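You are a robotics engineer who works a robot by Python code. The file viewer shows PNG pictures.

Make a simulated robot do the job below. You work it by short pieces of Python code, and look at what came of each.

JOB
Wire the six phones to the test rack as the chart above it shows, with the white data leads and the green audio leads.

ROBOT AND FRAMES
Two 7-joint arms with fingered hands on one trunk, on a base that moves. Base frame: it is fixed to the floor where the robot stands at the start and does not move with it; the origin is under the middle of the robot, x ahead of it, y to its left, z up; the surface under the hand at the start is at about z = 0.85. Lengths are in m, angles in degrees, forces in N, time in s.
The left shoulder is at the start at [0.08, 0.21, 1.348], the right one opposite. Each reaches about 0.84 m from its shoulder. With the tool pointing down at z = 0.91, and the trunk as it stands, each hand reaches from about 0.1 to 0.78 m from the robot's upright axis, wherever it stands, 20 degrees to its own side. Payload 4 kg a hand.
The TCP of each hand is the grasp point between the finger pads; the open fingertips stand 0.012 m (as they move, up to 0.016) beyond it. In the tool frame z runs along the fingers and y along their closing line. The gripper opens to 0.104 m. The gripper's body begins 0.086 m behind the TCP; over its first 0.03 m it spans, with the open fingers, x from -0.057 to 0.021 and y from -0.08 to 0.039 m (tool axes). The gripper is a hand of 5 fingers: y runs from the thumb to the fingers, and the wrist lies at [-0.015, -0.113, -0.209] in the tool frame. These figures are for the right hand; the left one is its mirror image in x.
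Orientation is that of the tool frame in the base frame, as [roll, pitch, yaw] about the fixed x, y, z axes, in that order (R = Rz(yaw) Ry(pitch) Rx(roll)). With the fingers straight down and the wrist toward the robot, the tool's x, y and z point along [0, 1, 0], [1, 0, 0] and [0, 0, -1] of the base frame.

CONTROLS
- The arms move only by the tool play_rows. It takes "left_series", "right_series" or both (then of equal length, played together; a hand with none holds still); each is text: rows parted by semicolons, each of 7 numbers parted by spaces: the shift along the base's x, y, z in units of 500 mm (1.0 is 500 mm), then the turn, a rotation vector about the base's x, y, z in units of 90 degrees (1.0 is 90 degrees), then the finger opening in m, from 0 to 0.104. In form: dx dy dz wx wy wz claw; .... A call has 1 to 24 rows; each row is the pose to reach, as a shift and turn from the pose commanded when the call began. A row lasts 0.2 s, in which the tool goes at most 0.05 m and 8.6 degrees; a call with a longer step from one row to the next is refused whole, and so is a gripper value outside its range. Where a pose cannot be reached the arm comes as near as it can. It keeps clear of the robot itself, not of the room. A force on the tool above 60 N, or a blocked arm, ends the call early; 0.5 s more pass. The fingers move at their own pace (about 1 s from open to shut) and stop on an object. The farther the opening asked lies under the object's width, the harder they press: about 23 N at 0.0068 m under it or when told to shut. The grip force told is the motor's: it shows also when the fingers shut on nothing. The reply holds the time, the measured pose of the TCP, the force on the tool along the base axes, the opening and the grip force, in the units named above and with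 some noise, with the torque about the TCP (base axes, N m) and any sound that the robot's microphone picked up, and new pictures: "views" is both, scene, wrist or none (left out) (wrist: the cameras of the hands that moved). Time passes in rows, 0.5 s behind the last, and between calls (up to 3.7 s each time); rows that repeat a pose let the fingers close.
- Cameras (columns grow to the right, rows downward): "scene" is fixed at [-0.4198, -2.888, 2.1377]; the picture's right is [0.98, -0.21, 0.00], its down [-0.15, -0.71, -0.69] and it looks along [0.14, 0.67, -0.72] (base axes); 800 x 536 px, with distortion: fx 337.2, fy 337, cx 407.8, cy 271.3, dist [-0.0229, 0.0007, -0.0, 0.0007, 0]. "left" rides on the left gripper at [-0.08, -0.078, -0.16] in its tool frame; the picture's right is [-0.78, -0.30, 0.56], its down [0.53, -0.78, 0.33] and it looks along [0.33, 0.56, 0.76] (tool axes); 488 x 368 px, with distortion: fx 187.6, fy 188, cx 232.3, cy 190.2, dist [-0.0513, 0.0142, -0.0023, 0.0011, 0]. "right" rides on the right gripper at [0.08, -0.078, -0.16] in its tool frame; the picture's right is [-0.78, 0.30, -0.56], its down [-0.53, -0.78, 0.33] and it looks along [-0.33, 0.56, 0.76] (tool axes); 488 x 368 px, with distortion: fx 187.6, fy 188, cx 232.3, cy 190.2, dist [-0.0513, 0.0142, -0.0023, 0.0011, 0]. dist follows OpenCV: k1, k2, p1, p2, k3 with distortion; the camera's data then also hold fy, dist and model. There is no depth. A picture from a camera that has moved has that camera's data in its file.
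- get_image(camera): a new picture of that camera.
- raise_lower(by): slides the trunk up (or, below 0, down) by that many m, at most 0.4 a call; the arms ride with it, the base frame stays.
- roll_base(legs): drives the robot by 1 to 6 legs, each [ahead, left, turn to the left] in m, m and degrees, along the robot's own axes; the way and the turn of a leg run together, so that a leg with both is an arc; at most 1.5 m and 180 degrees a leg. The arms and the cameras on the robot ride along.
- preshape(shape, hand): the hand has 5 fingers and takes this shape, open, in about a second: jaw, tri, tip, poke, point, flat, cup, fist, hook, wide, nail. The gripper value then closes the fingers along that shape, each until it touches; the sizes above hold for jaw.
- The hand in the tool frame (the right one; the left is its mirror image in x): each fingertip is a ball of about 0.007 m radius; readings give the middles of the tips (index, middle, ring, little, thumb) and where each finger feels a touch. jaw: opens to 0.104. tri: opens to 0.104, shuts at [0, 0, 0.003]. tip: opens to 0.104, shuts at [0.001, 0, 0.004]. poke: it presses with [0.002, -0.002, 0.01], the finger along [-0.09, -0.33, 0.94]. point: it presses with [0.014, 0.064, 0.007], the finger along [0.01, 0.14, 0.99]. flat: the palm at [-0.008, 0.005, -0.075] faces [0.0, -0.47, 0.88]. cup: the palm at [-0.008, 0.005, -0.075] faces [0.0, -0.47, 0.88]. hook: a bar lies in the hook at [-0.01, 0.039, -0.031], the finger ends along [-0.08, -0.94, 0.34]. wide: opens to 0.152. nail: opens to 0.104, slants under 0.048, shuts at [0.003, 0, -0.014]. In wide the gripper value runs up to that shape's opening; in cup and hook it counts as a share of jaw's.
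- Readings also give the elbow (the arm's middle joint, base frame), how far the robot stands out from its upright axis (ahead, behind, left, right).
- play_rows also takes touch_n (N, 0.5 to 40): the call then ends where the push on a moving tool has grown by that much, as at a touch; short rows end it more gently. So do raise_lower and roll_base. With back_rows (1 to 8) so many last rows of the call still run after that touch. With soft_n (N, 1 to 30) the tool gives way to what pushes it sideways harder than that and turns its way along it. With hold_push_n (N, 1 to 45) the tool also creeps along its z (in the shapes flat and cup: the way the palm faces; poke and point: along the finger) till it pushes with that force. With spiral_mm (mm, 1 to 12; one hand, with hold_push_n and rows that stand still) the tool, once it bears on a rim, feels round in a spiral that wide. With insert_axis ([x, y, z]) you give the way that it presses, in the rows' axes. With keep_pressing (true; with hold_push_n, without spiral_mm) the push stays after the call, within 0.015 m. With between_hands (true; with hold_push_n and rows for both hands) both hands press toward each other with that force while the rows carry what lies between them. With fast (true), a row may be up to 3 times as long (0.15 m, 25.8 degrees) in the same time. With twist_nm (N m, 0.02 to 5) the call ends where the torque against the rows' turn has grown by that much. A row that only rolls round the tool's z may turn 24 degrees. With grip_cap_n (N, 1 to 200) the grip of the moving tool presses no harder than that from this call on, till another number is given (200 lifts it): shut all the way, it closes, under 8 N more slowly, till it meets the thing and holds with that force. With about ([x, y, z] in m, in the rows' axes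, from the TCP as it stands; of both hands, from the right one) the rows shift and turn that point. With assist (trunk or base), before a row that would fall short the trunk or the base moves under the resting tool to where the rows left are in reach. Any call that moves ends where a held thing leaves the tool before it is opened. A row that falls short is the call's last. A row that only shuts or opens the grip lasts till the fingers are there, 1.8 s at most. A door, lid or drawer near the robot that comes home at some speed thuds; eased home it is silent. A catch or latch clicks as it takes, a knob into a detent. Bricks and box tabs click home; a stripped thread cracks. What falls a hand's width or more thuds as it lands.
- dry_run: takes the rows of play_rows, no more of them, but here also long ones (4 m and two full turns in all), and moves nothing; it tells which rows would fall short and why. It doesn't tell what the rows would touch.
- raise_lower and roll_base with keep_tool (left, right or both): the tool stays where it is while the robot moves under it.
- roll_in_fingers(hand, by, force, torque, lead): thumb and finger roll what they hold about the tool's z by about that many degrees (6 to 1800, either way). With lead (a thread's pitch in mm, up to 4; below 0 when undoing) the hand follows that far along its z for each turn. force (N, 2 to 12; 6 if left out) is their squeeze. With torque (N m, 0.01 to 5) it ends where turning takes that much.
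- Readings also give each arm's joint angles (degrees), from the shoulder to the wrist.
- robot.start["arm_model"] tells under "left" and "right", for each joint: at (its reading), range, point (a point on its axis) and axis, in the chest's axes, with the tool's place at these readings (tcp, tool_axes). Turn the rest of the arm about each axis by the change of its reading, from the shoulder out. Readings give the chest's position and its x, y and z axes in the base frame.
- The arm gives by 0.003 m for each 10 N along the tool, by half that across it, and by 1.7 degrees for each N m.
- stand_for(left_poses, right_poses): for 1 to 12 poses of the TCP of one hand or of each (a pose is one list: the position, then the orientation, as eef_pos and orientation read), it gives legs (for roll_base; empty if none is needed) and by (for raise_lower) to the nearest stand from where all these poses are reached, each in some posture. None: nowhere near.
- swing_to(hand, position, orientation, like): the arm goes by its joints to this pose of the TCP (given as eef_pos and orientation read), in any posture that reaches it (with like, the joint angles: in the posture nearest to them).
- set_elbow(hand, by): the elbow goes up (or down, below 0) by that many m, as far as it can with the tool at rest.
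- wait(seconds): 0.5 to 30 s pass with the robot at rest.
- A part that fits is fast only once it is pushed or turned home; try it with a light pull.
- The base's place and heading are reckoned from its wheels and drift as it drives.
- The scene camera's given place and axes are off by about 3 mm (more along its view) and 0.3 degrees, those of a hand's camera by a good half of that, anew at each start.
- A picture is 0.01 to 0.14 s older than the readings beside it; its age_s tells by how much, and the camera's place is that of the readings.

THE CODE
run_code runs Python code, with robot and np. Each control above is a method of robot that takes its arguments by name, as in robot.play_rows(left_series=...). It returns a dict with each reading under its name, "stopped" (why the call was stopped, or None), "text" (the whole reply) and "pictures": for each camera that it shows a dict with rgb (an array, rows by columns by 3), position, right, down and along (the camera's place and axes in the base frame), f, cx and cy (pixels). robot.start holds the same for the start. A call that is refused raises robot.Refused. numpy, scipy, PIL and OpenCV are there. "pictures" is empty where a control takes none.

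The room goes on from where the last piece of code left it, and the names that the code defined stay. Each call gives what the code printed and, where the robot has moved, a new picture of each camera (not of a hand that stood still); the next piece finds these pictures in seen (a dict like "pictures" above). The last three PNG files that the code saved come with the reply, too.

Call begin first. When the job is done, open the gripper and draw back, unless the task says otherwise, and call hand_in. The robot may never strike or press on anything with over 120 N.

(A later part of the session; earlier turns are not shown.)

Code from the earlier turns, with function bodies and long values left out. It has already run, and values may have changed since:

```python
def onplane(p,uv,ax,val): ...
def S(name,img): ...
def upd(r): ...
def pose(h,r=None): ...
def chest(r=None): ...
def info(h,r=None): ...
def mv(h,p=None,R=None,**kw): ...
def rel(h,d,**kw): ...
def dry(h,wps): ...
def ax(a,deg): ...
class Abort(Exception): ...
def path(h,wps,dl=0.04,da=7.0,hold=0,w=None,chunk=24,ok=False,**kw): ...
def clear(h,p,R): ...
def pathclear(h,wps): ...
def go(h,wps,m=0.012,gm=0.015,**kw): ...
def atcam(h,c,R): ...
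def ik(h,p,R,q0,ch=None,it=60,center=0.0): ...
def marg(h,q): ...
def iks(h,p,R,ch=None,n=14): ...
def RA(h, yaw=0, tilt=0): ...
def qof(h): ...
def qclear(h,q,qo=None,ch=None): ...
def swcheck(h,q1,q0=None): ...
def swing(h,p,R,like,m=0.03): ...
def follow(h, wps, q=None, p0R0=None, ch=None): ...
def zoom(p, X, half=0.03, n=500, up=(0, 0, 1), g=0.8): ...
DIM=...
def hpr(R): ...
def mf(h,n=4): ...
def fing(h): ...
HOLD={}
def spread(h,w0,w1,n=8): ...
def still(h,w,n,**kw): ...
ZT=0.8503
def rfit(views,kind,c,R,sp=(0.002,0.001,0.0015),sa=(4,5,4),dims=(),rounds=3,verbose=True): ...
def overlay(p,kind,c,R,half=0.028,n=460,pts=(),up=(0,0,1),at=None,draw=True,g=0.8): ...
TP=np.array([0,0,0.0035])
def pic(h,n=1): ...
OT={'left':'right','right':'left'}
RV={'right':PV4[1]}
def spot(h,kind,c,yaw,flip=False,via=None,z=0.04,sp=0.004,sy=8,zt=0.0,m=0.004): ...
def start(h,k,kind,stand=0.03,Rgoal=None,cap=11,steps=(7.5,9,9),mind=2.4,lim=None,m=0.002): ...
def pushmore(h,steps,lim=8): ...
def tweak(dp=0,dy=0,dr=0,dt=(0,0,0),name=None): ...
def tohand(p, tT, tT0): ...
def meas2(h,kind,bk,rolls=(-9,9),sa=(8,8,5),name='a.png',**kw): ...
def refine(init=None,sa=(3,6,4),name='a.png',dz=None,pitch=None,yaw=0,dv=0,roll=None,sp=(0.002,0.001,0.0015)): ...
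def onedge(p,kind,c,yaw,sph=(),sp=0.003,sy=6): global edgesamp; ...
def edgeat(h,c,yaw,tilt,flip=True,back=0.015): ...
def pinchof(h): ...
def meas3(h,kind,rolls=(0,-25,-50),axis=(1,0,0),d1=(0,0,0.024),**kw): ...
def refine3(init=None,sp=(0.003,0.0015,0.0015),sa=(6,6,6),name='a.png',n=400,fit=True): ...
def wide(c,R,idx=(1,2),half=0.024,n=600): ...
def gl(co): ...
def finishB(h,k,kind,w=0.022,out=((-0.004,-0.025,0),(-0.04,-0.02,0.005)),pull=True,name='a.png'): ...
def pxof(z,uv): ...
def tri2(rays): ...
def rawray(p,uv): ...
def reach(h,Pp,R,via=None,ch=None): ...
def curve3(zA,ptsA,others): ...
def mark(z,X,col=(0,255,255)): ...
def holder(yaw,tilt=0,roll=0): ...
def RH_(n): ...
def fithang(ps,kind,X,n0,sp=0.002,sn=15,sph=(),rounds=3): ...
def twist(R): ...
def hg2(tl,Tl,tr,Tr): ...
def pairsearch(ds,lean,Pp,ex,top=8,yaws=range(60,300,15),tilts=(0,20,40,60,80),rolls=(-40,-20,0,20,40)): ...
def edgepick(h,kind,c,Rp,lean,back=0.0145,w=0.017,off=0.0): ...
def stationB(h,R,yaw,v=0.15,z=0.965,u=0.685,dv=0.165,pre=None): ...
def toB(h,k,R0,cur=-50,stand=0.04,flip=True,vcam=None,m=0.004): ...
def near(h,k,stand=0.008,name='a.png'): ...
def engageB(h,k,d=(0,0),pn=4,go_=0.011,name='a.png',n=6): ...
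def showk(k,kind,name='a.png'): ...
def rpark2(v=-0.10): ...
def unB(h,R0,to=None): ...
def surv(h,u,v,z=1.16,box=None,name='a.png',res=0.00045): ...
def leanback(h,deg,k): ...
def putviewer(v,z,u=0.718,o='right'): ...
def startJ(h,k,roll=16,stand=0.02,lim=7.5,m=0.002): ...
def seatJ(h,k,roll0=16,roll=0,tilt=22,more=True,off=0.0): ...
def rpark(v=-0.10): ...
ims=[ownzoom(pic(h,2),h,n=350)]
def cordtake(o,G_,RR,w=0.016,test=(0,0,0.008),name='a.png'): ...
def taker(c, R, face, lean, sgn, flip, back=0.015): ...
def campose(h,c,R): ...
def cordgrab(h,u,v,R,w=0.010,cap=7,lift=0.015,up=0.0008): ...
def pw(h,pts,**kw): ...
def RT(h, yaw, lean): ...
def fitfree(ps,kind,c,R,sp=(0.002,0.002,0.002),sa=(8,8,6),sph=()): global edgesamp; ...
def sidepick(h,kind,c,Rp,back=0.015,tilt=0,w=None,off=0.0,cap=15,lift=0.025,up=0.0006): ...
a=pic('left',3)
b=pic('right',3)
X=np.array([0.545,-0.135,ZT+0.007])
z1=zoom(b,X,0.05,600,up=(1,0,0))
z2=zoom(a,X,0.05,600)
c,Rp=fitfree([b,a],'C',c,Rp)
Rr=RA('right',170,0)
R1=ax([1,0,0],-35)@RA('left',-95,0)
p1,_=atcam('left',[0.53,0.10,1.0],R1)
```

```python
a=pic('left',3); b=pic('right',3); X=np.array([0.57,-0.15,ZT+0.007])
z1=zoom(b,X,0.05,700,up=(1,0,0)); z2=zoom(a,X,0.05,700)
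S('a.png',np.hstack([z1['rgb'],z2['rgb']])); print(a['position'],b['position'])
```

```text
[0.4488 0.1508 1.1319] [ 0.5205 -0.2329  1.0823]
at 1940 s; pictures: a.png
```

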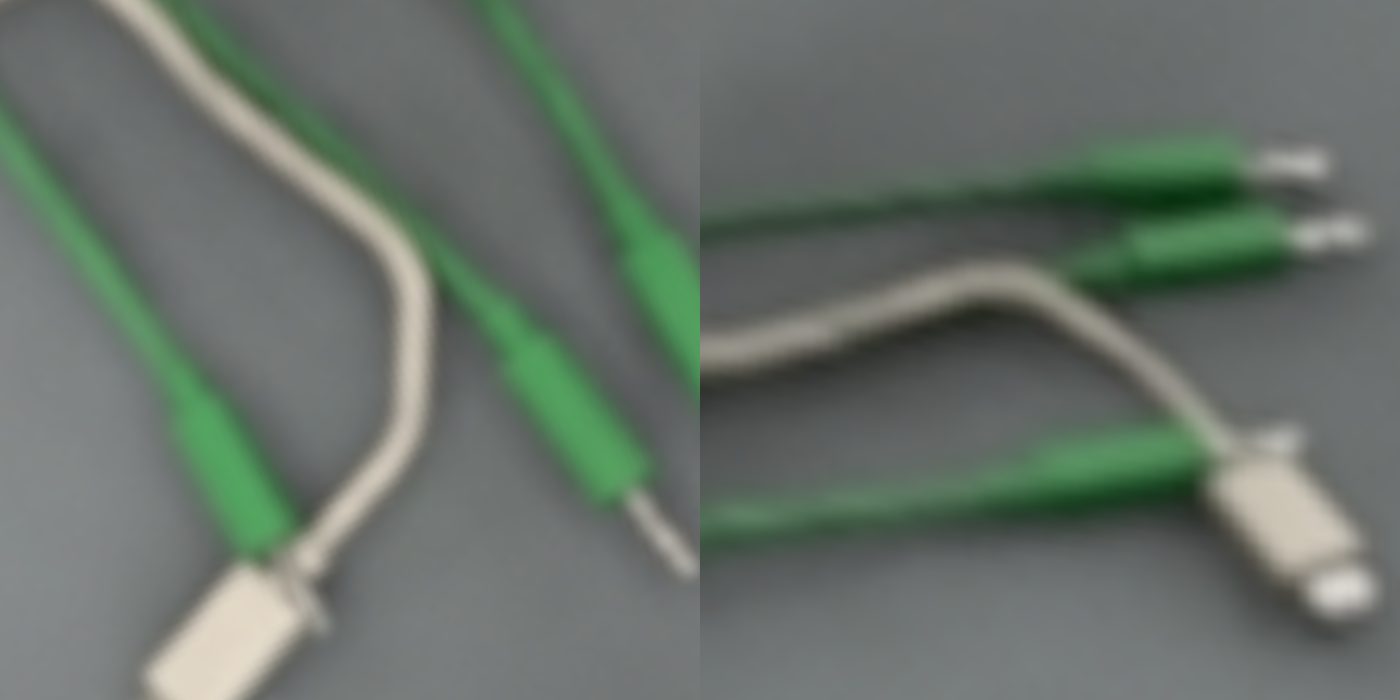

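```python
C3=curve3(z1,[(310,555),(360,495),(405,435),(412,365),(413,290),(385,230),(330,188),(270,140),(210,85),(160,30)],[(z2,[(530,450),(480,400),(430,355),(380,320),(335,288),(300,278),(260,284),(200,303),(130,328),(60,348),(5,355)])]); print((C3*[1000,1000,1000,1]-[0,0,ZT*1000,0]).round(1))
print(np.cumsum(np.linalg.norm(np.diff(C3[:,:3],axis=0),axis=1))*1000)
print(tri2([pxof(z1,(620,485)),pxof(z2,(588,238))]), tri2([pxof(z1,(280,548)),pxof(z2,(520,445))]))
print(onplane(z1,np.array([[440,260],[480,305],[520,355]]),2,ZT+0.003))
```

```text
[[ 541.2 -143.1    4.7    0.5]
 [ 549.6 -150.2    3.4    0.6]
 [ 558.  -156.7    2.4    0.7]
 [ 567.5 -158.8    5.5    0.6]
 [ 577.6 -160.1    8.8    0.6]
 [ 586.5 -156.2    9.6    0.6]
 [ 593.6 -147.9    9.6    0.2]
 [ 602.1 -138.2    9.2    0.6]
 [ 611.6 -128.7   10.     0. ]
 [ 618.6 -123.5   16.7   57.6]]
[ 11.0797  21.7559  31.9427  42.6046  52.353   63.3203  76.2187  89.7257 100.6847]
(array([ 0.548 , -0.1883,  0.8566]), [1.0, 1.0]) (array([ 0.5414, -0.1397,  0.8576]), [0.7, 0.7])
[[ 0.5831 -0.1623  0.8533]
 [ 0.576  -0.1682  0.8533]
 [ 0.5684 -0.1739  0.8533]]
at 1940 s; pictures: none, as the robot has not moved
```

```python
Rr=RA('right',214,0)
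pw('right',[((0.595,-0.16,0.05),RA('right',192,0)),((0.590,-0.1522,0.04),Rr)],hold=2,w=0.011,m=0.003)
d=cordgrab('right',0.590,-0.1522,Rr,w=0.011,lift=0.018,up=0.0005)
a=pic('left',2); b=pic('right',2); X=pinchof('right')
z1=zoom(b,X,0.07,600,up=(1,0,0)); z2=zoom(a,X,0.07,600)
S('a.png',np.hstack([z1['rgb'],z2['rgb']]))
```

```text
STOPPED stopped in row 16 (right hand): the force on the tool changed by as much as was asked; the commanded pose now lies on the row's line, as far along as the tool got
[-1.2  1.  -0.1] [-0.48  0.15  0.22]
  w 0.0113 g 0.0 idx [ 0.6 11.8  4.2] th [  0.1 -14.    2.6] touch [[0.0038, 0.0143, 0.0133], None, None, None, None]
[-0.12  0.17 -0.14]
  w 0.0002 g 7.2 idx [0.7 6.2 5. ] th [-0.1 -8.3  3. ] touch [None, None, None, None, [0.0034, -0.0119, 0.0131]]
  w 0.0002 g 6.8 idx [0.7 6.2 5. ] th [-0.1 -8.3  3. ] touch [None, None, None, None, [0.0026, -0.0125, 0.0126]]
  w 0.0002 g 7.2 idx [0.7 6.2 5. ] th [-0.1 -8.3  3. ] touch None
tips apart 14.7
at 1953 s; pictures: scene, right, a.png
```

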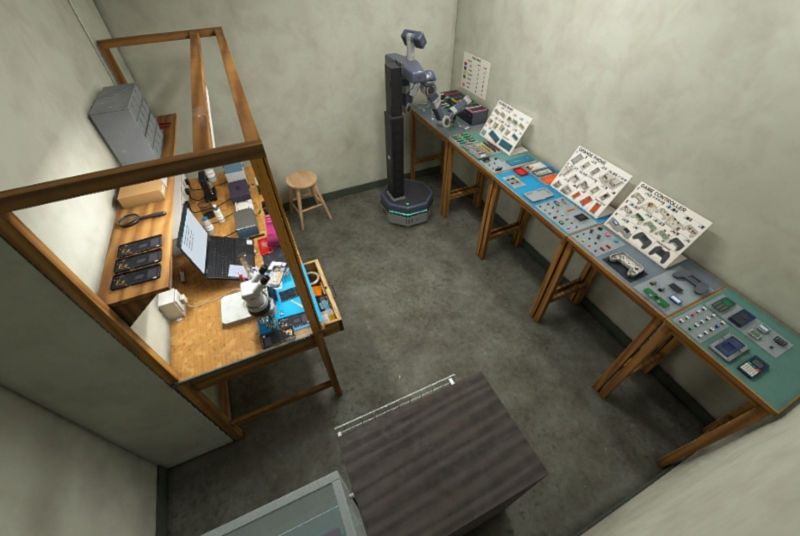

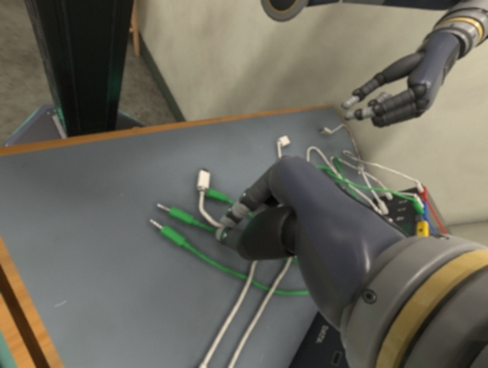

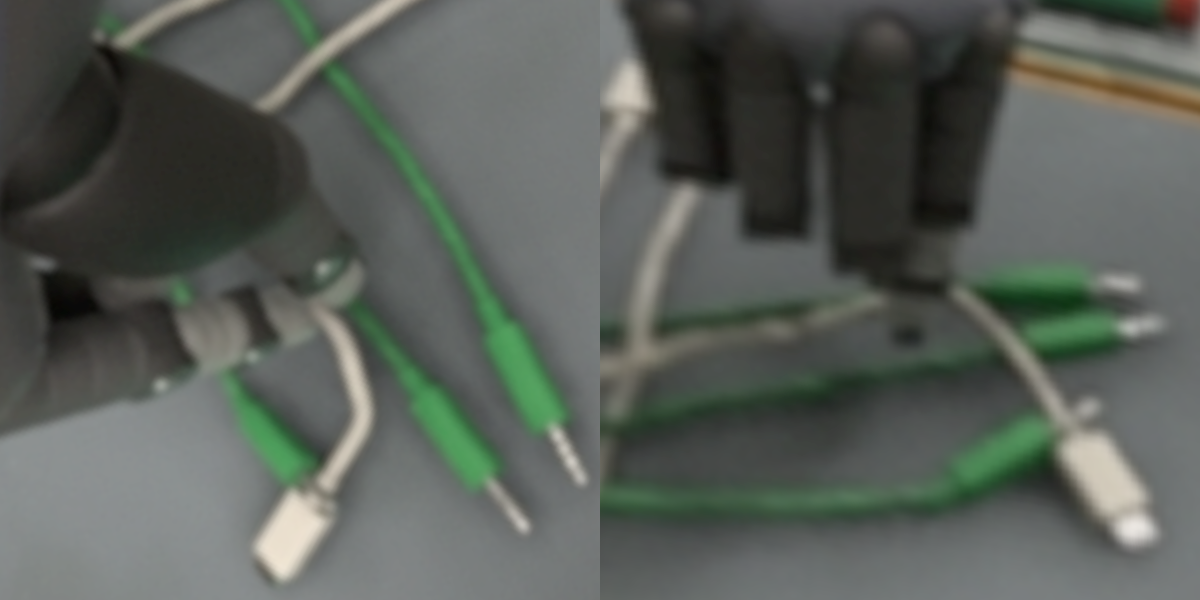

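```python
t0,T0=pose('right')
path('right',[(t0+[-0.018,-0.010,0.0],T0),(t0+[-0.028,-0.012,0.02],T0)],dl=0.003,hold=2); fing('right')
a=pic('left',2); X=pinchof('right'); i1=zoom(a,X+[-0.02,0.01,-0.02],0.07,500)['rgb']
path('right',[(t0+[-0.028,-0.012,0.09],T0)],dl=0.006,hold=2); fing('right')
a=pic('left',2); b=pic('right',2); X=pinchof('right')+[-0.02,0.01,-0.04]
z1=zoom(b,X,0.07,500,up=(1,0,0)); z2=zoom(a,X,0.07,500)
S('a.png',np.hstack([i1,z1['rgb'],z2['rgb']]))
```

```text
w 0.0002 g 7.2 idx [0.7 6.2 5. ] th [-0.1 -8.3  3. ] touch None
  w 0.0002 g 7.4 idx [0.7 6.2 5. ] th [-0.1 -8.3  3. ] touch None
at 1960 s; pictures: scene, right, a.png
```

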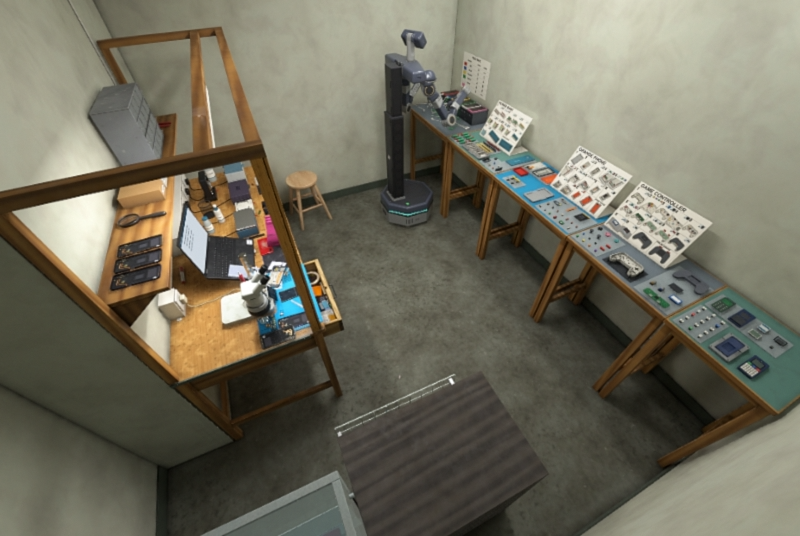

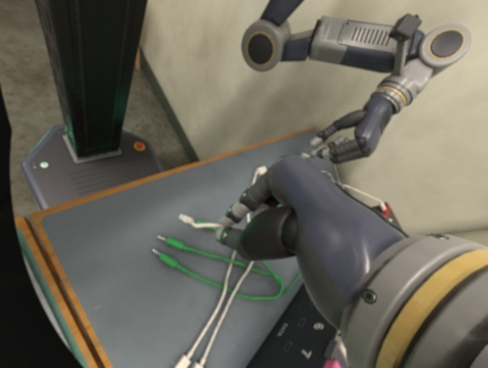

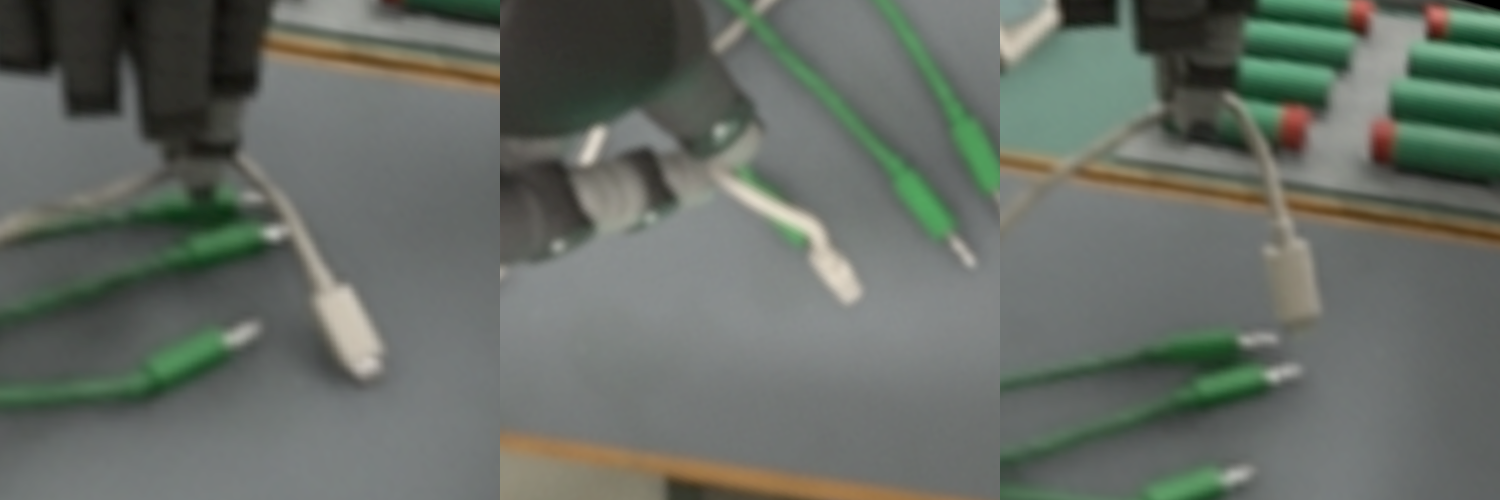

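```python
go('left',[([0.52,0.22,0.99],RA('left',-110,35))],chunk=6,m=0.004,hold=1)
Rr=RA('right',185,0)
pw('right',[((0.56,-0.08,0.135),RA('right',200,0)),((0.555,0.0,0.14),Rr)],dl=0.01,chunk=8,hold=3,m=0.004); fing('right'); info('right')
upd(robot.wait(seconds=2))
a=pic('left',3); b=pic('right',3); X=pinchof('right')+[-0.025,0.01,-0.05]
z1=zoom(b,X,0.05,700,up=(1,0,0)); z2=zoom(a,X,0.05,700)
S('a.png',np.hstack([z1['rgb'],z2['rgb']])); print(a['position'],b['position'])
```

```text
w 0.0002 g 7.3 idx [0.9 4.4 4.8] th [-0.1 -8.3  3. ] touch None
right p [ 0.5536 -0.0002  0.9936] x [-1.   -0.09 -0.01] z [ 0.01  0.   -1.  ] F [ 0.4  1.3 -0.9] T [ 0.04  0.02 -0.03] w 0.0002 g 7.3 
   q [2.6, 44.7, -50.5, 92.7, 59.1, -87.6, -31.9] elb [ 0.452 -0.336  1.046] stop None
[0.4561 0.2703 1.163 ] [ 0.4815 -0.0834  1.1518]
at 1970 s; pictures: scene, right, left, a.png
```

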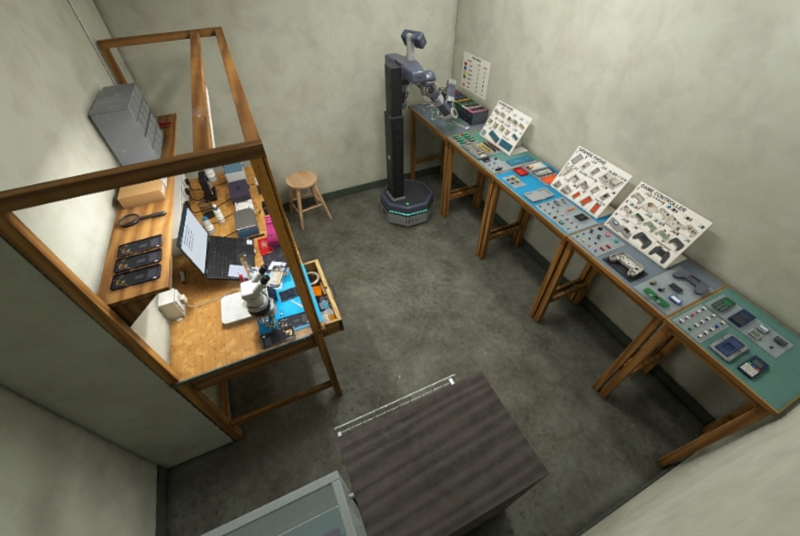

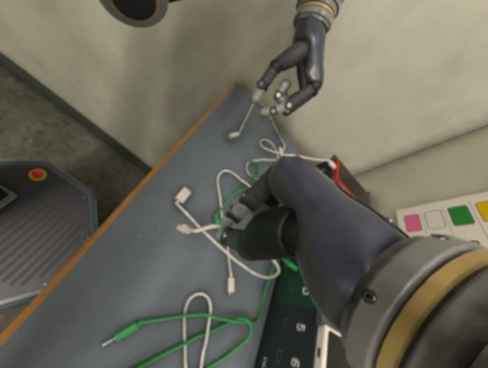

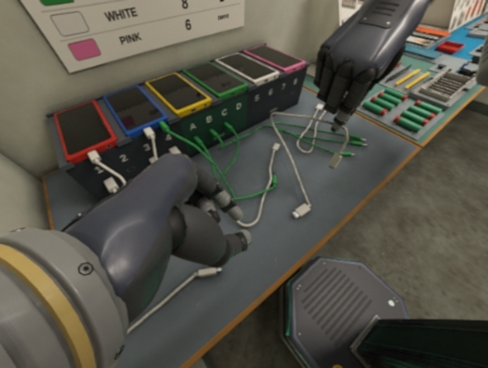

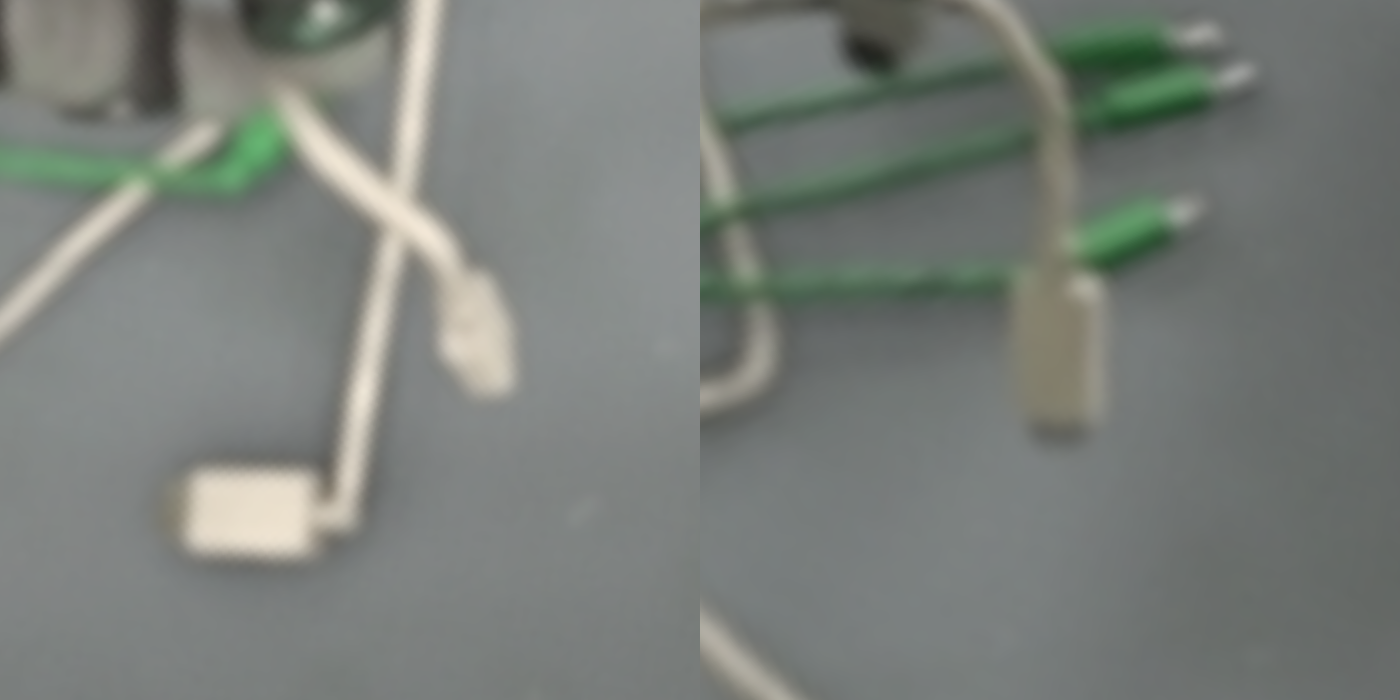

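```python
Xr,e1=tri2([pxof(z1,(472,305)),pxof(z2,(358,277))]); Xf,e2=tri2([pxof(z1,(488,365)),pxof(z2,(360,418))]); print(Xr,e1,Xf,e2,np.linalg.norm(Xf-Xr))
def frame(x,yish):
    x=np.asarray(x,float)/np.linalg.norm(x); y=np.asarray(yish,float)-x*(x@yish); y/=np.linalg.norm(y); return np.c_[x,y,np.cross(x,y)]
R0_=frame(Xf-Xr,np.array([1.,0,0]))
c,Rp=rfit([(p,None,None,[]) for p in (a,b)],'C',Xf,R0_,sp=(0.002,0.002,0.002),sa=(20,8,8)); print(c,Rp.round(2))
S('a.png',np.hstack([overlay(p,'C',c,Rp,0.025,550,up=u_) for p,u_ in ((b,(1,0,0)),(a,(0,0,1)))]))
```

```text
[ 0.5331 -0.0084  0.9389] [0.6, 0.6] [ 0.5301 -0.0027  0.9161] [0.4, 0.4] 0.023692894607062476
C tip [530.7  -1.7 909.8] hpr [ 106.5  -78.8 -166. ] sd [0.35 0.22 0.13 1.45 0.55 0.85] noise [3.5, 3.0] {}
[ 0.5311 -0.0029  0.9159] [[-0.06  1.    0.04]
 [ 0.19  0.05 -0.98]
 [-0.98 -0.05 -0.19]]
at 1970 s; pictures: a.png
```

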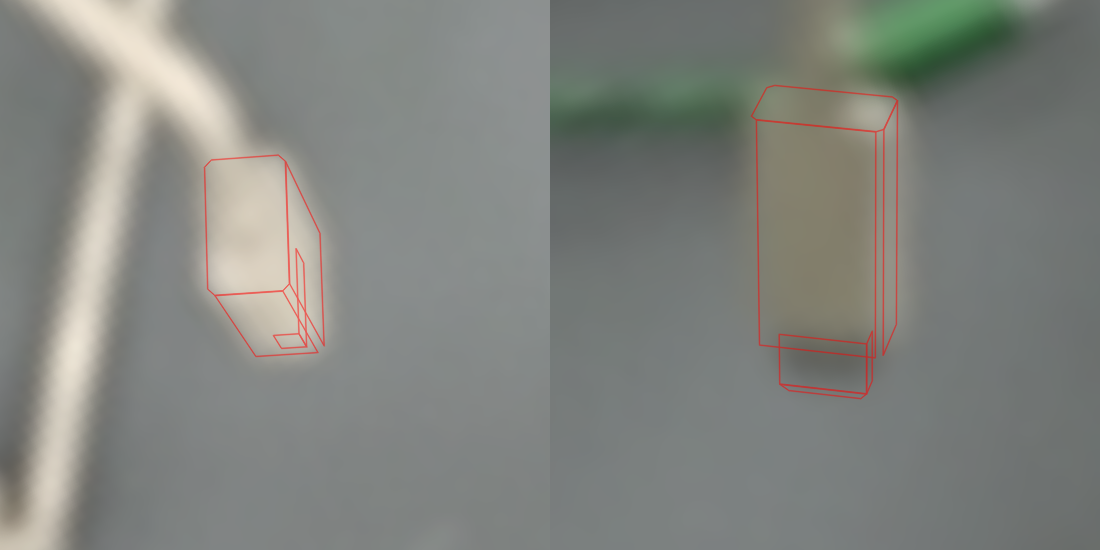

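```python
tr0,Tr0=pose('right'); HOLD['right']=('C',Tr0.T@(c-tr0),Tr0.T@Rp)
out=[]
for Pp in ([0.56,0.05,1.03],[0.58,0.10,1.02],[0.54,0.10,1.04]):
  for yaw in range(20,211,15):
    Tr=RA('right',yaw,0); tr=np.array(Pp)-Tr@TP; cc=tr+Tr@HOLD['right'][1]; RR=Tr@HOLD['right'][2]
    for sgn in (1,-1):
        for lean in (45,):
            tl,Tl=taker(cc,RR,'flat',lean,sgn,True)
            g,i,j=hg2(tl,Tl,tr,Tr)
            if g>0.005: out.append((g,Pp,yaw,sgn,lean,tl,Tl,tr,Tr,i,j))
print(len(out))
for g,Pp,yaw,sgn,lean,tl,Tl,tr,Tr,i,j in sorted(out,key=lambda x:-x[0]):
    ql,ml=follow('left',[(tl,Tl)])
    if ql is None or marg('left',ql)<6: continue
    qr,mr=follow('right',[(tr,Tr)])
    if qr is None or marg('right',qr)<6: continue
    print(round(g,3),(i,j),Pp,yaw,sgn,'z',Tl[:,2].round(2),'L',ql.round(0),round(ml),ik('left',tl,Tl,ql,chest(),it=3)[2][3].round(2),'R',qr.round(0),round(mr),clear('left',tl,Tl)[0])
```

```text
39
0.015 (np.int64(12), np.int64(12)) [0.58, 0.1, 1.02] 95 1 z [ 0.16 -0.66 -0.73] L [ 79.  -5. -33. 113.  58. -91. -21.] 7 [0.24 0.07 0.97] R [ -34.   57.  -47.   77.    5. -105.   67.] 10 0.099
0.015 (np.int64(12), np.int64(12)) [0.56, 0.05, 1.03] 110 1 z [ 0.33 -0.6  -0.73] L [ 81. -35. -31. 130.  43. -83. -28.] 5 [ 0.21 -0.07  1.03] R [ -22.   50.  -50.   96.   10. -105.   53.] 10 0.109
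0.015 (np.int64(12), np.int64(12)) [0.56, 0.05, 1.03] 125 1 z [ 0.47 -0.49 -0.73] L [ 80. -55. -28. 135.  39. -65. -35.] 5 [ 0.2  -0.14  1.11] R [-16.  49. -51.  98.  18. -98.  39.] 17 0.109
0.015 (np.int64(12), np.int64(12)) [0.58, 0.1, 1.02] 110 1 z [ 0.33 -0.6  -0.73] L [ 82. -20. -31. 122.  48. -84. -22.] 6 [ 0.23 -0.01  0.99] R [-29.  55. -49.  82.  10. -98.  54.] 17 0.099
0.015 (np.int64(12), np.int64(12)) [0.58, 0.1, 1.02] 125 1 z [ 0.47 -0.49 -0.73] L [ 83. -38. -30. 129.  40. -70. -25.] 6 [ 0.22 -0.09  1.04] R [-23.  54. -50.  85.  18. -91.  40.] 24 0.099
0.015 (np.int64(12), np.int64(12)) [0.58, 0.1, 1.02] 140 1 z [ 0.58 -0.35 -0.73] L [ 82. -56. -30. 132.  36. -50. -30.] 5 [ 0.21 -0.15  1.12] R [-19.  54. -50.  85.  28. -85.  25.] 30 0.099
0.015 (np.int64(12), np.int64(12)) [0.54, 0.1, 1.04] 110 1 z [ 0.33 -0.6  -0.73] L [ 87. -25. -26. 129.  51. -94. -26.] 4 [ 0.24 -0.03  1.  ] R [ -31.   56.  -50.   88.   10. -105.   58.] 10 0.119
0.015 (np.int64(12), np.int64(12)) [0.54, 0.1, 1.04] 125 1 z [ 0.47 -0.49 -0.73] L [ 88. -44. -22. 136.  45. -81. -32.] 4 [ 0.24 -0.11  1.06] R [-26.  54. -50.  91.  18. -98.  45.] 17 0.119
at 1970 s; pictures: none, as the robot has not moved
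```

```python
for Pp in ([0.58,0.10,1.02],[0.56,0.13,1.02]):
  for yaw in (110,125,140):
    Tr=RA('right',yaw,0); tr=np.array(Pp)-Tr@TP; cc=tr+Tr@HOLD['right'][1]; RR=Tr@HOLD['right'][2]
    tl,Tl=taker(cc,RR,'flat',47,1,True); qr,mr=follow('right',[(tr,Tr)])
    print(Pp,yaw,'R',None if qr is None else qr.round(0),round(hg2(tl,Tl,tr,Tr)[0],3))
    if qr is None: continue
    for m_,q,e in iks('left',tl,Tl)[:4]: print('    ',round(m_),q.round(0),e.round(2),np.round(qclear('left',q,qr),3))
print(qof('left').round(0))
```

```text
[0.58, 0.1, 1.02] 110 R [-29.  55. -49.  82.  10. -98.  54.] 0.015
     24 [ 31. -17.   8. 123.  52. -70. -11.] [0.16 0.05 0.99] [0.099 0.015]
     24 [  9. -19.  24. 123.  54. -65.  -7.] [0.14 0.08 0.99] [0.099 0.015]
     23 [-44. -43.  53. 123.  57. -36.  18.] [0.09 0.25 1.05] [0.099 0.015]
     18 [-64.  36. 129. 123.  34. -97. -38.] [ 0.32 -0.07  1.03] [0.099 0.015]
[0.58, 0.1, 1.02] 125 R [-23.  54. -50.  85.  18. -91.  40.] 0.015
     17 [ 59. -32. -19. 130.  39. -60. -12.] [ 0.16 -0.04  1.02] [0.099 0.015]
     17 [ -5. -33.  21. 130.  31. -40.  24.] [0.08 0.12 1.03] [0.099 0.015]
     17 [-23. -38.  30. 130.  22. -35.  41.] [0.07 0.18 1.04] [0.099 0.015]
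     17 [-40. -45.  36. 130.   9. -31.  65.] [0.08 0.25 1.07] [0.099 0.015]
[0.58, 0.1, 1.02] 140 R [-19.  54. -50.  85.  28. -85.  25.] 0.015
     14 [ 43. -42. -21. 133.  11. -36.  17.] [ 0.09 -0.03  1.06] [0.099 0.015]
     14 [  8. -37.  -3. 133. -12. -36.  57.] [0.06 0.09 1.04] [0.099 0.015]
     14 [-32. -40.  17. 133. -29. -44.  93.] [0.08 0.21 1.05] [0.099 0.015]
     14 [-52. -45.  25. 133. 146.  52. -70.] [0.11 0.28 1.07] [0.099 0.015]
[0.56, 0.13, 1.02] 110 R [-34.  57. -49.  78.  10. -98.  58.] 0.015
     25 [ 45. -15.   5. 122.  57. -80. -18.] [0.19 0.04 0.98] [0.099 0.015]
     25 [ 11. -19.  32. 122.  61. -72. -12.] [0.15 0.08 0.99] [0.099 0.015]
     25 [-30. -38.  54. 122.  69. -47.   1.] [0.08 0.19 1.04] [0.099 0.015]
     8 [  34.  -16.   15.  122. -122.   78.  164.] [0.17 0.05 0.98] [0.099 0.015]
[0.56, 0.13, 1.02] 125 R [-29.  56. -50.  81.  17. -91.  44.] 0.015
     17 [ 56. -30.  -7. 130.  47. -65. -15.] [ 0.16 -0.03  1.02] [0.099 0.015]
     17 [ 21. -31.  15. 130.  49. -52.  -1.] [0.1  0.04 1.02] [0.099 0.015]
     17 [-17. -42.  35. 130.  42. -35.  24.] [0.05 0.16 1.05] [0.099 0.015]
     17 [ -17.  -42.   35.  130. -139.   34. -155.] [0.05 0.16 1.06] [0.099 0.015]
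[0.56, 0.13, 1.02] 140 R [-25.  55. -50.  82.  26. -84.  29.] 0.015
     13 [ 52. -44. -14. 134.  32. -42.  -3.] [ 0.11 -0.06  1.06] [0.099 0.015]
     13 [ 24. -41.  -1. 134.  18. -34.  25.] [0.06 0.03 1.05] [0.099 0.015]
     13 [ -6. -43.  13. 134.  -5. -32.  62.] [0.04 0.13 1.06] [0.099 0.015]
     13 [-19. -46.  18. 134. -16. -34.  80.] [0.04 0.18 1.07] [0.099 0.015]
[  80.   24.  -32.  100.   70. -115.  -23.]
at 1970 s; pictures: none, as the robot has not moved
```

```python
Pp=np.array([0.58,0.09,1.02]); Tr=RA('right',106,0); tr=Pp-Tr@TP; cc=tr+Tr@HOLD['right'][1]; RR=Tr@HOLD['right'][2]
tl,Tl=taker(cc,RR,'flat',47,1,True); print(tl,Tl.round(2))
pre=tl-Tl[:,2]*0.03+[-0.02,0.07,0.0]
q,e,pts=ik('left',pre,Tl,[-20,-30,48,120,60,-55,3],center=0.0); print(q.round(0),e,pts[3],swcheck('left',q))
swing('left',pre,Tl,q,m=0.02); info('left')
still('left',0.018,2)
go('right',[(tr,Tr)],dl=0.008,da=3,chunk=8,hold=3,gm=0.012); fing('right'); info('right')
upd(robot.wait(seconds=2))
a=pic('left',3); b=pic('right',3); tr1,Tr1=pose('right'); c,Rp=tr1+Tr1@HOLD['right'][1],Tr1@HOLD['right'][2]
S('a.png',np.hstack([overlay(p,'C',c,Rp,0.04,550,up=u_) for p,u_ in ((b,(1,0,0)),(a,(0,0,1)))]))
```

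```text
[0.5694 0.1127 0.9634] [[-0.05  0.96  0.29]
 [ 0.77  0.22 -0.59]
 [-0.63  0.19 -0.75]]
[-33. -25.  77. 117.  76. -73.  -9.] 9.131454296293e-05 [0.1369 0.1632 0.9966] (array([0.039, 0.066]), array([0.52, 0.11, 0.97]), array([0.58, 0.22, 1.01]))
left p [0.5408 0.2013 0.9859] x [-0.06  0.77 -0.63] z [ 0.28 -0.6  -0.75] F [-0.2 -0.1 -0.3] T [ 0.01 -0.02  0.01] w 0.0116 g 0.1 
   q [-36.5, -32.3, 76.1, 117.1, 79.5, -65.9, -7.4] elb [0.115 0.192 1.017] stop None
  w 0.0002 g 7.0 idx [0.9 4.4 4.8] th [-0.1 -8.3  3. ] touch None
right p [0.5815 0.0906 1.0238] x [-0.28  0.96  0.01] z [-0.  0. -1.] F [-0.5  0.6 -0.3] T [0.03 0.03 0.01] w 0.0002 g 7.0 
   q [-28.0, 53.5, -48.3, 84.1, 8.2, -100.3, 57.0] elb [ 0.465 -0.219  1.079] stop None
at 1985 s; pictures: scene, right, left, a.png
```

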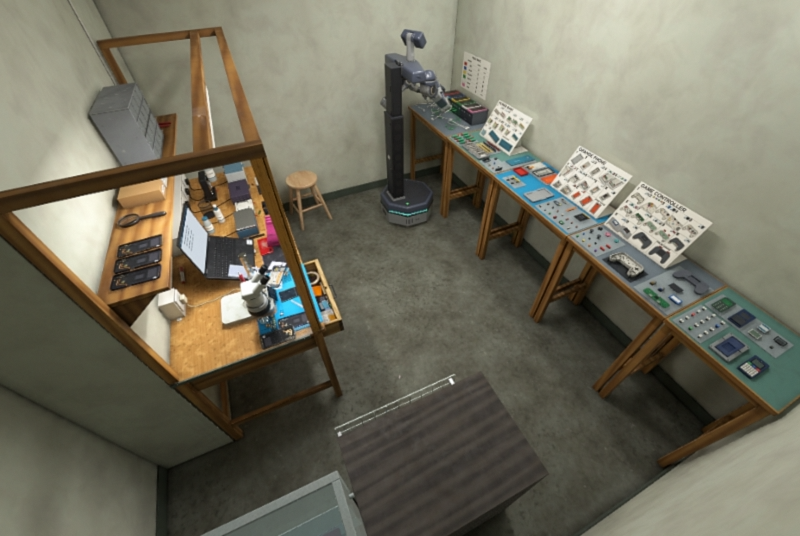

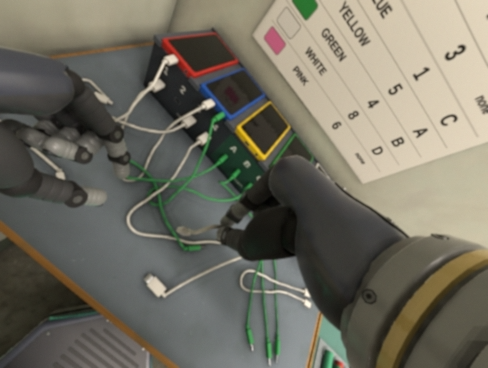

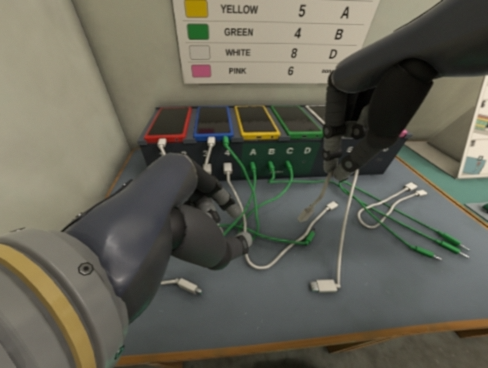

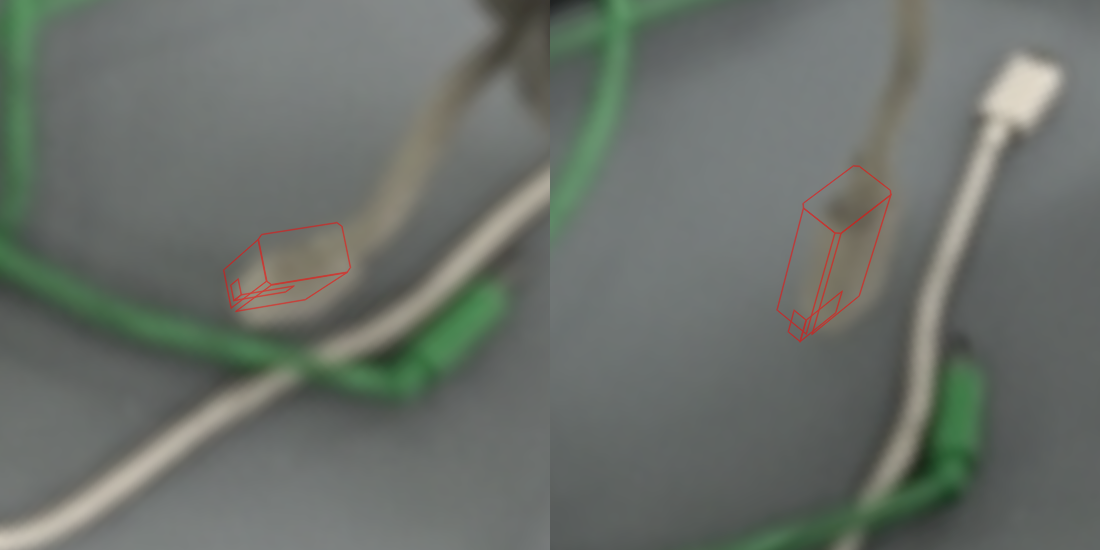

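```python
c,Rp=rfit([(p,None,None,[]) for p in (a,b)],'C',c+[-0.002,-0.002,0],Rp,sp=(0.002,0.002,0.002),sa=(8,4,4)); print(c,Rp.round(2))
i0=np.hstack([overlay(p,'C',c,Rp,0.025,400,up=u_,g=0.7) for p,u_ in ((b,(1,0,0)),(a,(0,0,1)))])
tl,Tl=taker(c,Rp,'flat',47,1,True,back=0.0145); print(hg2(tl,Tl,*pose('right')))
go('left',[(tl-Tl[:,2]*0.045,Tl),(tl-Tl[:,2]*0.024,Tl)],dl=0.008,hold=3,gm=0.006,chunk=8,w=0.018); info('left')
a=pic('left',3); b=pic('right',3)
ims=[overlay(p,'C',c,Rp,0.025,400,up=u_,g=0.7,pts=[pinchof('left')]) for p,u_ in ((b,(1,0,0)),(a,(0,0,1)))]
S('a.png',np.vstack([i0,np.hstack(ims)]))
```

```text
C tip [573.  111.8 940.7] hpr [  27.2  -79.4 -168.3] sd [0.85 0.4  0.3  2.03 0.83 1.24] noise [3.0, 3.0] {}
[0.5719 0.1113 0.9469] [[ 0.16  0.27 -0.95]
 [ 0.08 -0.96 -0.26]
 [-0.98 -0.04 -0.18]]
(np.float64(0.01660919874371615), np.int64(12), np.int64(12))
Traceback (most recent call last):
  File "code279", line 4, in <module>
    go('left',[(tl-Tl[:,2]*0.045,Tl),(tl-Tl[:,2]*0.024,Tl)],dl=0.008,hold=3,gm=0.006,chunk=8,w=0.018); info('left')
    ~~^^^^^^^^^^^^^^^^^^^^^^^^^^^^^^^^^^^^^^^^^^^^^^^^^^^^^^^^^^^^^^^^^^^^^^^^^^^^^^^^^^^^^^^^^^^^^^^
  File "code10", line 34, in go
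    if c[0]<m or g<gm: raise Abort(f'clearance {c} handgap {g}')
                       ^^^^^^^^^^^^^^^^^^^^^^^^^^^^^^^^^^^^^^^^^
Abort: clearance (np.float64(0.117), np.int64(1), 'table') handgap -0.002
at 1985 s; pictures: none, as the robot has not moved
```

```python
side_=Rp[:,1]*np.sign(Rp[:,1]@Tl[:,2]); print(side_)
for d_ in (0.06,0.04,0.02,0.01,0): print(d_,round(hg2(tl-side_*d_,Tl,*pose('right'))[0],3),round(hg2(tl-side_*d_-[0,0,d_*0.3],Tl,*pose('right'))[0],3))
wp=[(tl-side_*0.06-[0,0,0.012],Tl),(tl-side_*0.022-[0,0,0.002],Tl)]; print(pathclear('left',wp))
go('left',wp,dl=0.008,hold=3,gm=0.005,chunk=8,w=0.018); info('left')
a=pic('left',3); b=pic('right',3)
ims=[overlay(p,'C',c,Rp,0.025,400,up=u_,g=0.7,pts=[pinchof('left')]) for p,u_ in ((b,(1,0,0)),(a,(0,0,1)))]
S('a.png',np.vstack([i0,np.hstack(ims)]))
```

```text
[ 0.2705 -0.962  -0.0372]
0.06 0.029 0.043
0.04 0.02 0.03
0.02 0.016 0.021
0.01 0.016 0.018
0 0.017 0.017
((np.float64(0.09), np.int64(1), 'table'), np.float64(0.018))
left p [0.564  0.1307 0.9619] x [-0.09  0.76 -0.64] z [ 0.31 -0.59 -0.75] F [-0.7  0.8 -0.4] T [-0.   -0.02  0.03] w 0.0174 g 0.1 
   q [-26.9, -30.2, 51.0, 121.8, 63.4, -52.8, 0.7] elb [0.106 0.169 1.019] stop None
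at 1989 s; pictures: scene, left, a.png
```

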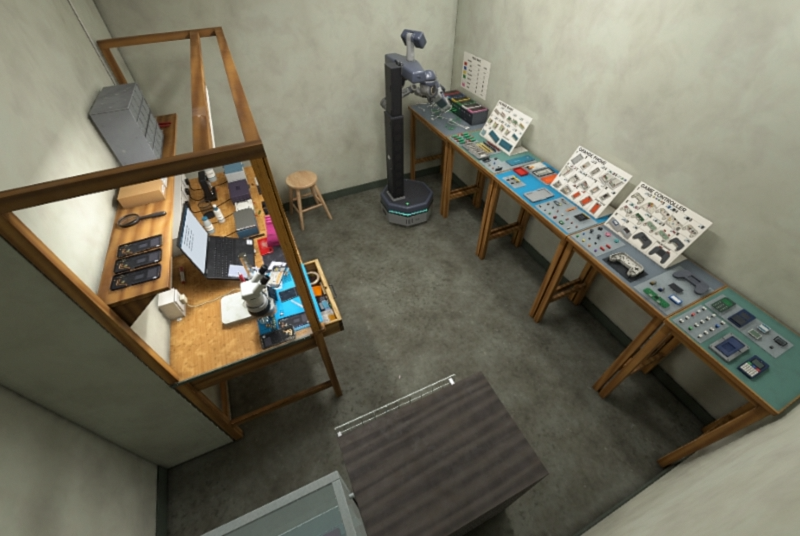

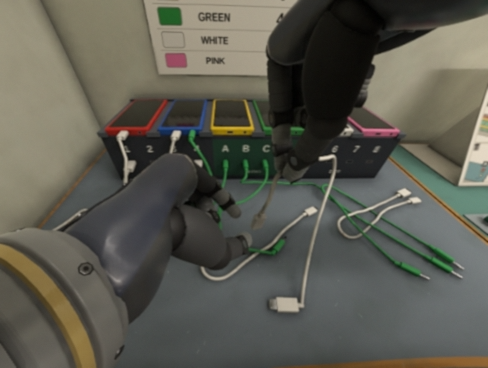

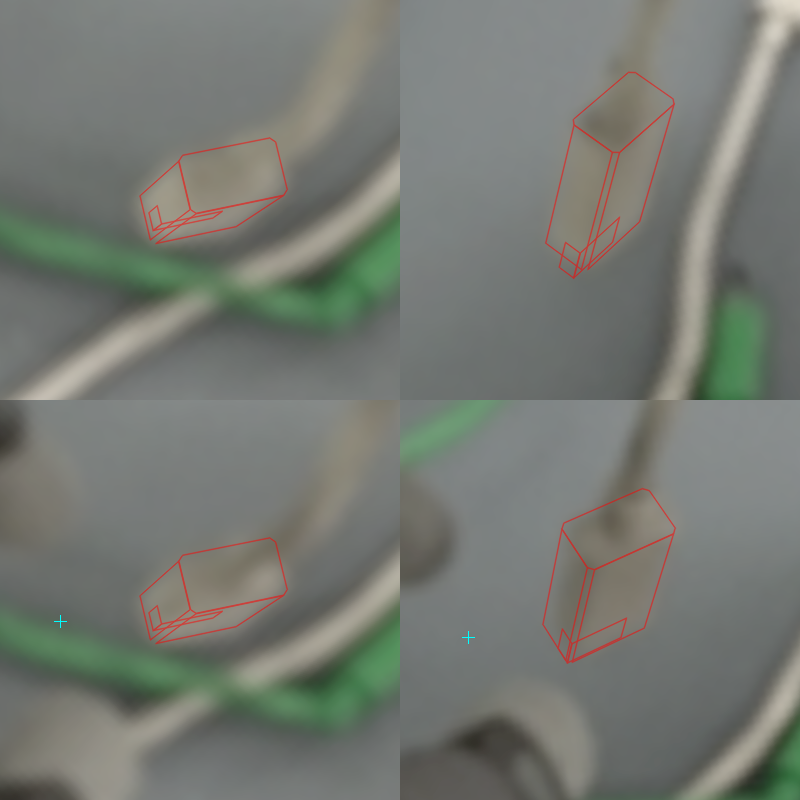

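```python
mv('left',tl,Tl,dl=0.004,hold=3); e=tl-pose('left')[0]; print((e*1000).round(1))
if np.abs(e).max()>0.0008: rel('left',e,hold=2); print(((tl-pose('left')[0])*1000).round(1))
a0=pic('left',2); b0=pic('right',2)
h='left'
still(h,0.0,3,grip_cap_n=4); fing(h); still(h,0.0,2,grip_cap_n=9); still(h,0.0,2,grip_cap_n=15); fing(h)
tG,TG=pose(h); HOLD[h]=('C',TG.T@(c-tG),TG.T@Rp)
a1=pic('left',2); b1=pic('right',2)
S('a.png',np.vstack([np.hstack([overlay(p,'C',c,Rp,0.025,400,up=u_,g=0.7,pts=[pinchof('left')]) for p,u_ in ((bb,(1,0,0)),(aa,(0,0,1)))]) for aa,bb in ((a0,b0),(a1,b1))]))
```

```text
[ 1.  -1.3 -2. ]
[0.1 0.1 0.6]
  w 0.0021 g 3.9 idx [-1.7  7.1  4.9] th [  0.1 -10.7   3.6] touch [[-0.0015, 0.002, 0.0037], None, None, None, [-0.0002, -0.005, 0.0026]]
  w 0.0007 g 14.5 idx [-2.5  6.3  4.6] th [ 1.5 -9.9  2.4] touch [[-0.0016, 0.0019, 0.0048], None, None, None, [0.0, -0.0049, 0.003]]
at 1994 s; pictures: scene, left, a.png
```

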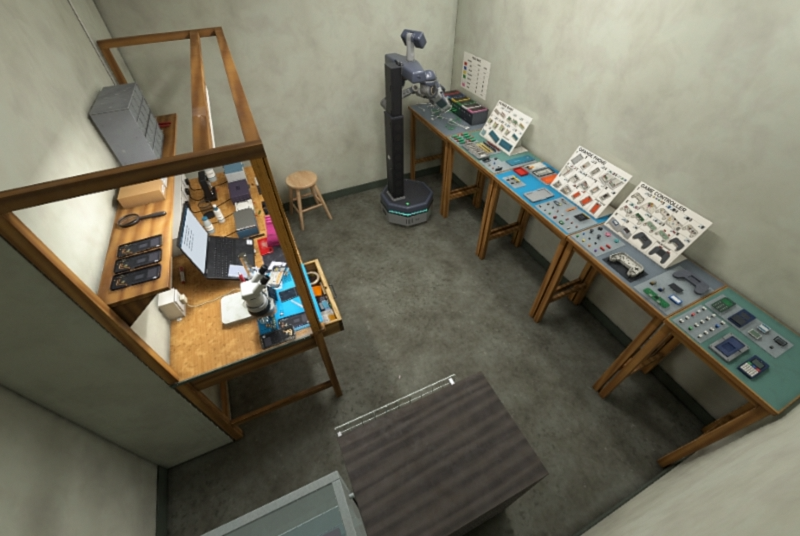

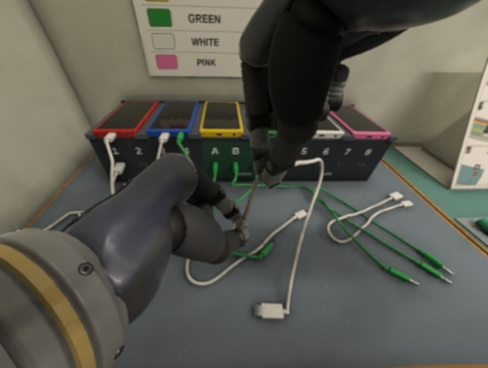

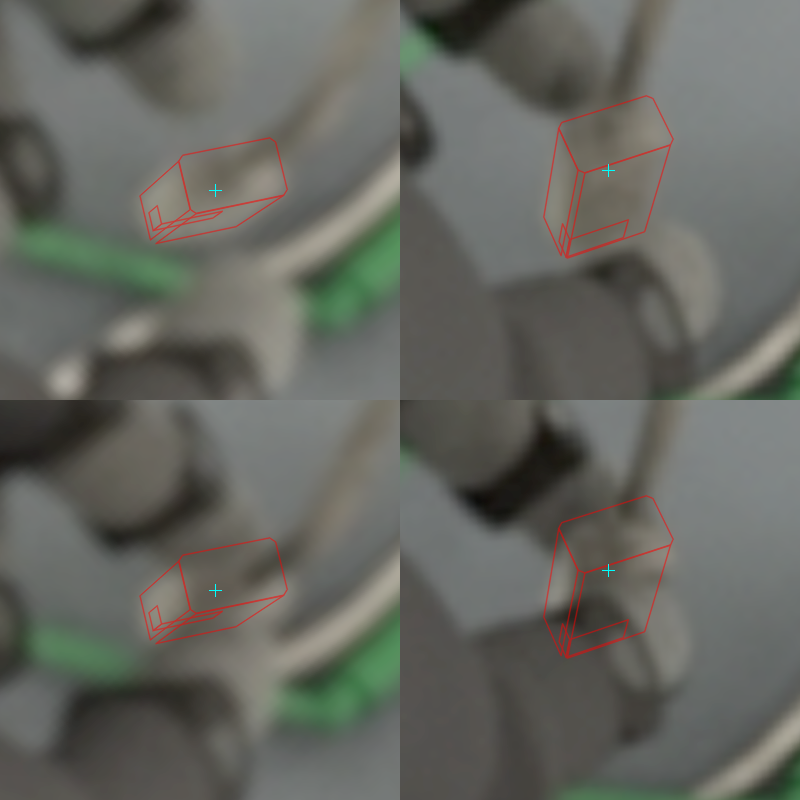

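```python
kind_,cl,Rl=HOLD[h]; print(Rl.round(2))
if Rl[1,2]<0: HOLD[h]=(kind_,cl,Rl@ax([1,0,0],180))
spread('right',0.0,0.016,6); fing(h)
t0,T0=pose('right')
go('right',[(t0+[0.0,-0.02,0.02],T0),(t0+[-0.02,-0.12,0.02],RA('right',110,20)),([0.52,-0.12,1.06],RV['right'])],dl=0.02,chunk=8,gm=0.008,m=0.004); fing(h); info('right')
R0=RA(h,180,-47); print(hpr(R0@HOLD[h][2]))
Rm=ax([0,0,1],-35)@ax([0.26,-0.96,0],20)@pose(h)[1]
for wp in ([([0.60,0.14,1.0],Rm),(np.array([0.685,0.14,0.985])-R0@TP,R0)],[(np.array([0.685,0.14,0.985])-R0@TP,R0)]):
    print(dry(h,wp)[:150],pathclear(h,wp),follow(h,wp))
```

```text
[[ 0.68 -0.73 -0.  ]
 [-0.01 -0.   -1.  ]
 [ 0.73  0.68 -0.01]]
  w 0.0 g 15.4 idx [-0.6  6.1  5.1] th [  0.2 -10.1   3. ] touch [[-0.0017, 0.0027, 0.004], None, None, None, [0.0007, -0.0051, 0.0033]]
  w 0.0001 g 14.6 idx [-1.9  5.6  4. ] th [ -1.5 -10.6   3. ] touch [[-0.0023, 0.002, 0.0043], None, None, None, [-0.0011, -0.0052, 0.0025]]
right p [ 0.5212 -0.1218  1.0583] x [0.99 0.13 0.04] z [-0.14  0.84  0.53] F [-0.3  0.8  0.3] T [0.01 0.01 0.03] w 0.0174 g 0.1 
   q [11.7, 3.5, -2.7, 97.6, 88.6, -107.5, 97.5] elb [ 0.25  -0.313  0.966] stop None
[ 0.3  0.1 90.1]
every row is in reach
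left fingertips at the last pose, as now bent (base frame): [[0.64, 0.278, 0.982], [0.601, 0.278, 1.032], [0.606, 0.281, 1.05],  ((np.float64(0.074), np.int64(0), 'rack'), np.float64(0.221)) (array([ -97.7843,  -38.8272,  104.005 ,  102.7793,   76.9423,  -64.4295, -103.4076]), np.float64(9.215687708696393))
every row is in reach
left fingertips at the last pose, as now bent (base frame): [[0.64, 0.278, 0.982], [0.601, 0.278, 1.032], [0.606, 0.281, 1.05],  ((np.float64(0.074), np.int64(0), 'rack'), np.float64(0.218)) (array([ -97.541 ,  -39.4548,  103.2997,  102.7792,   77.3894,  -63.7976, -103.2491]), np.float64(9.459007525497356))
at 2004 s; pictures: scene, right
```

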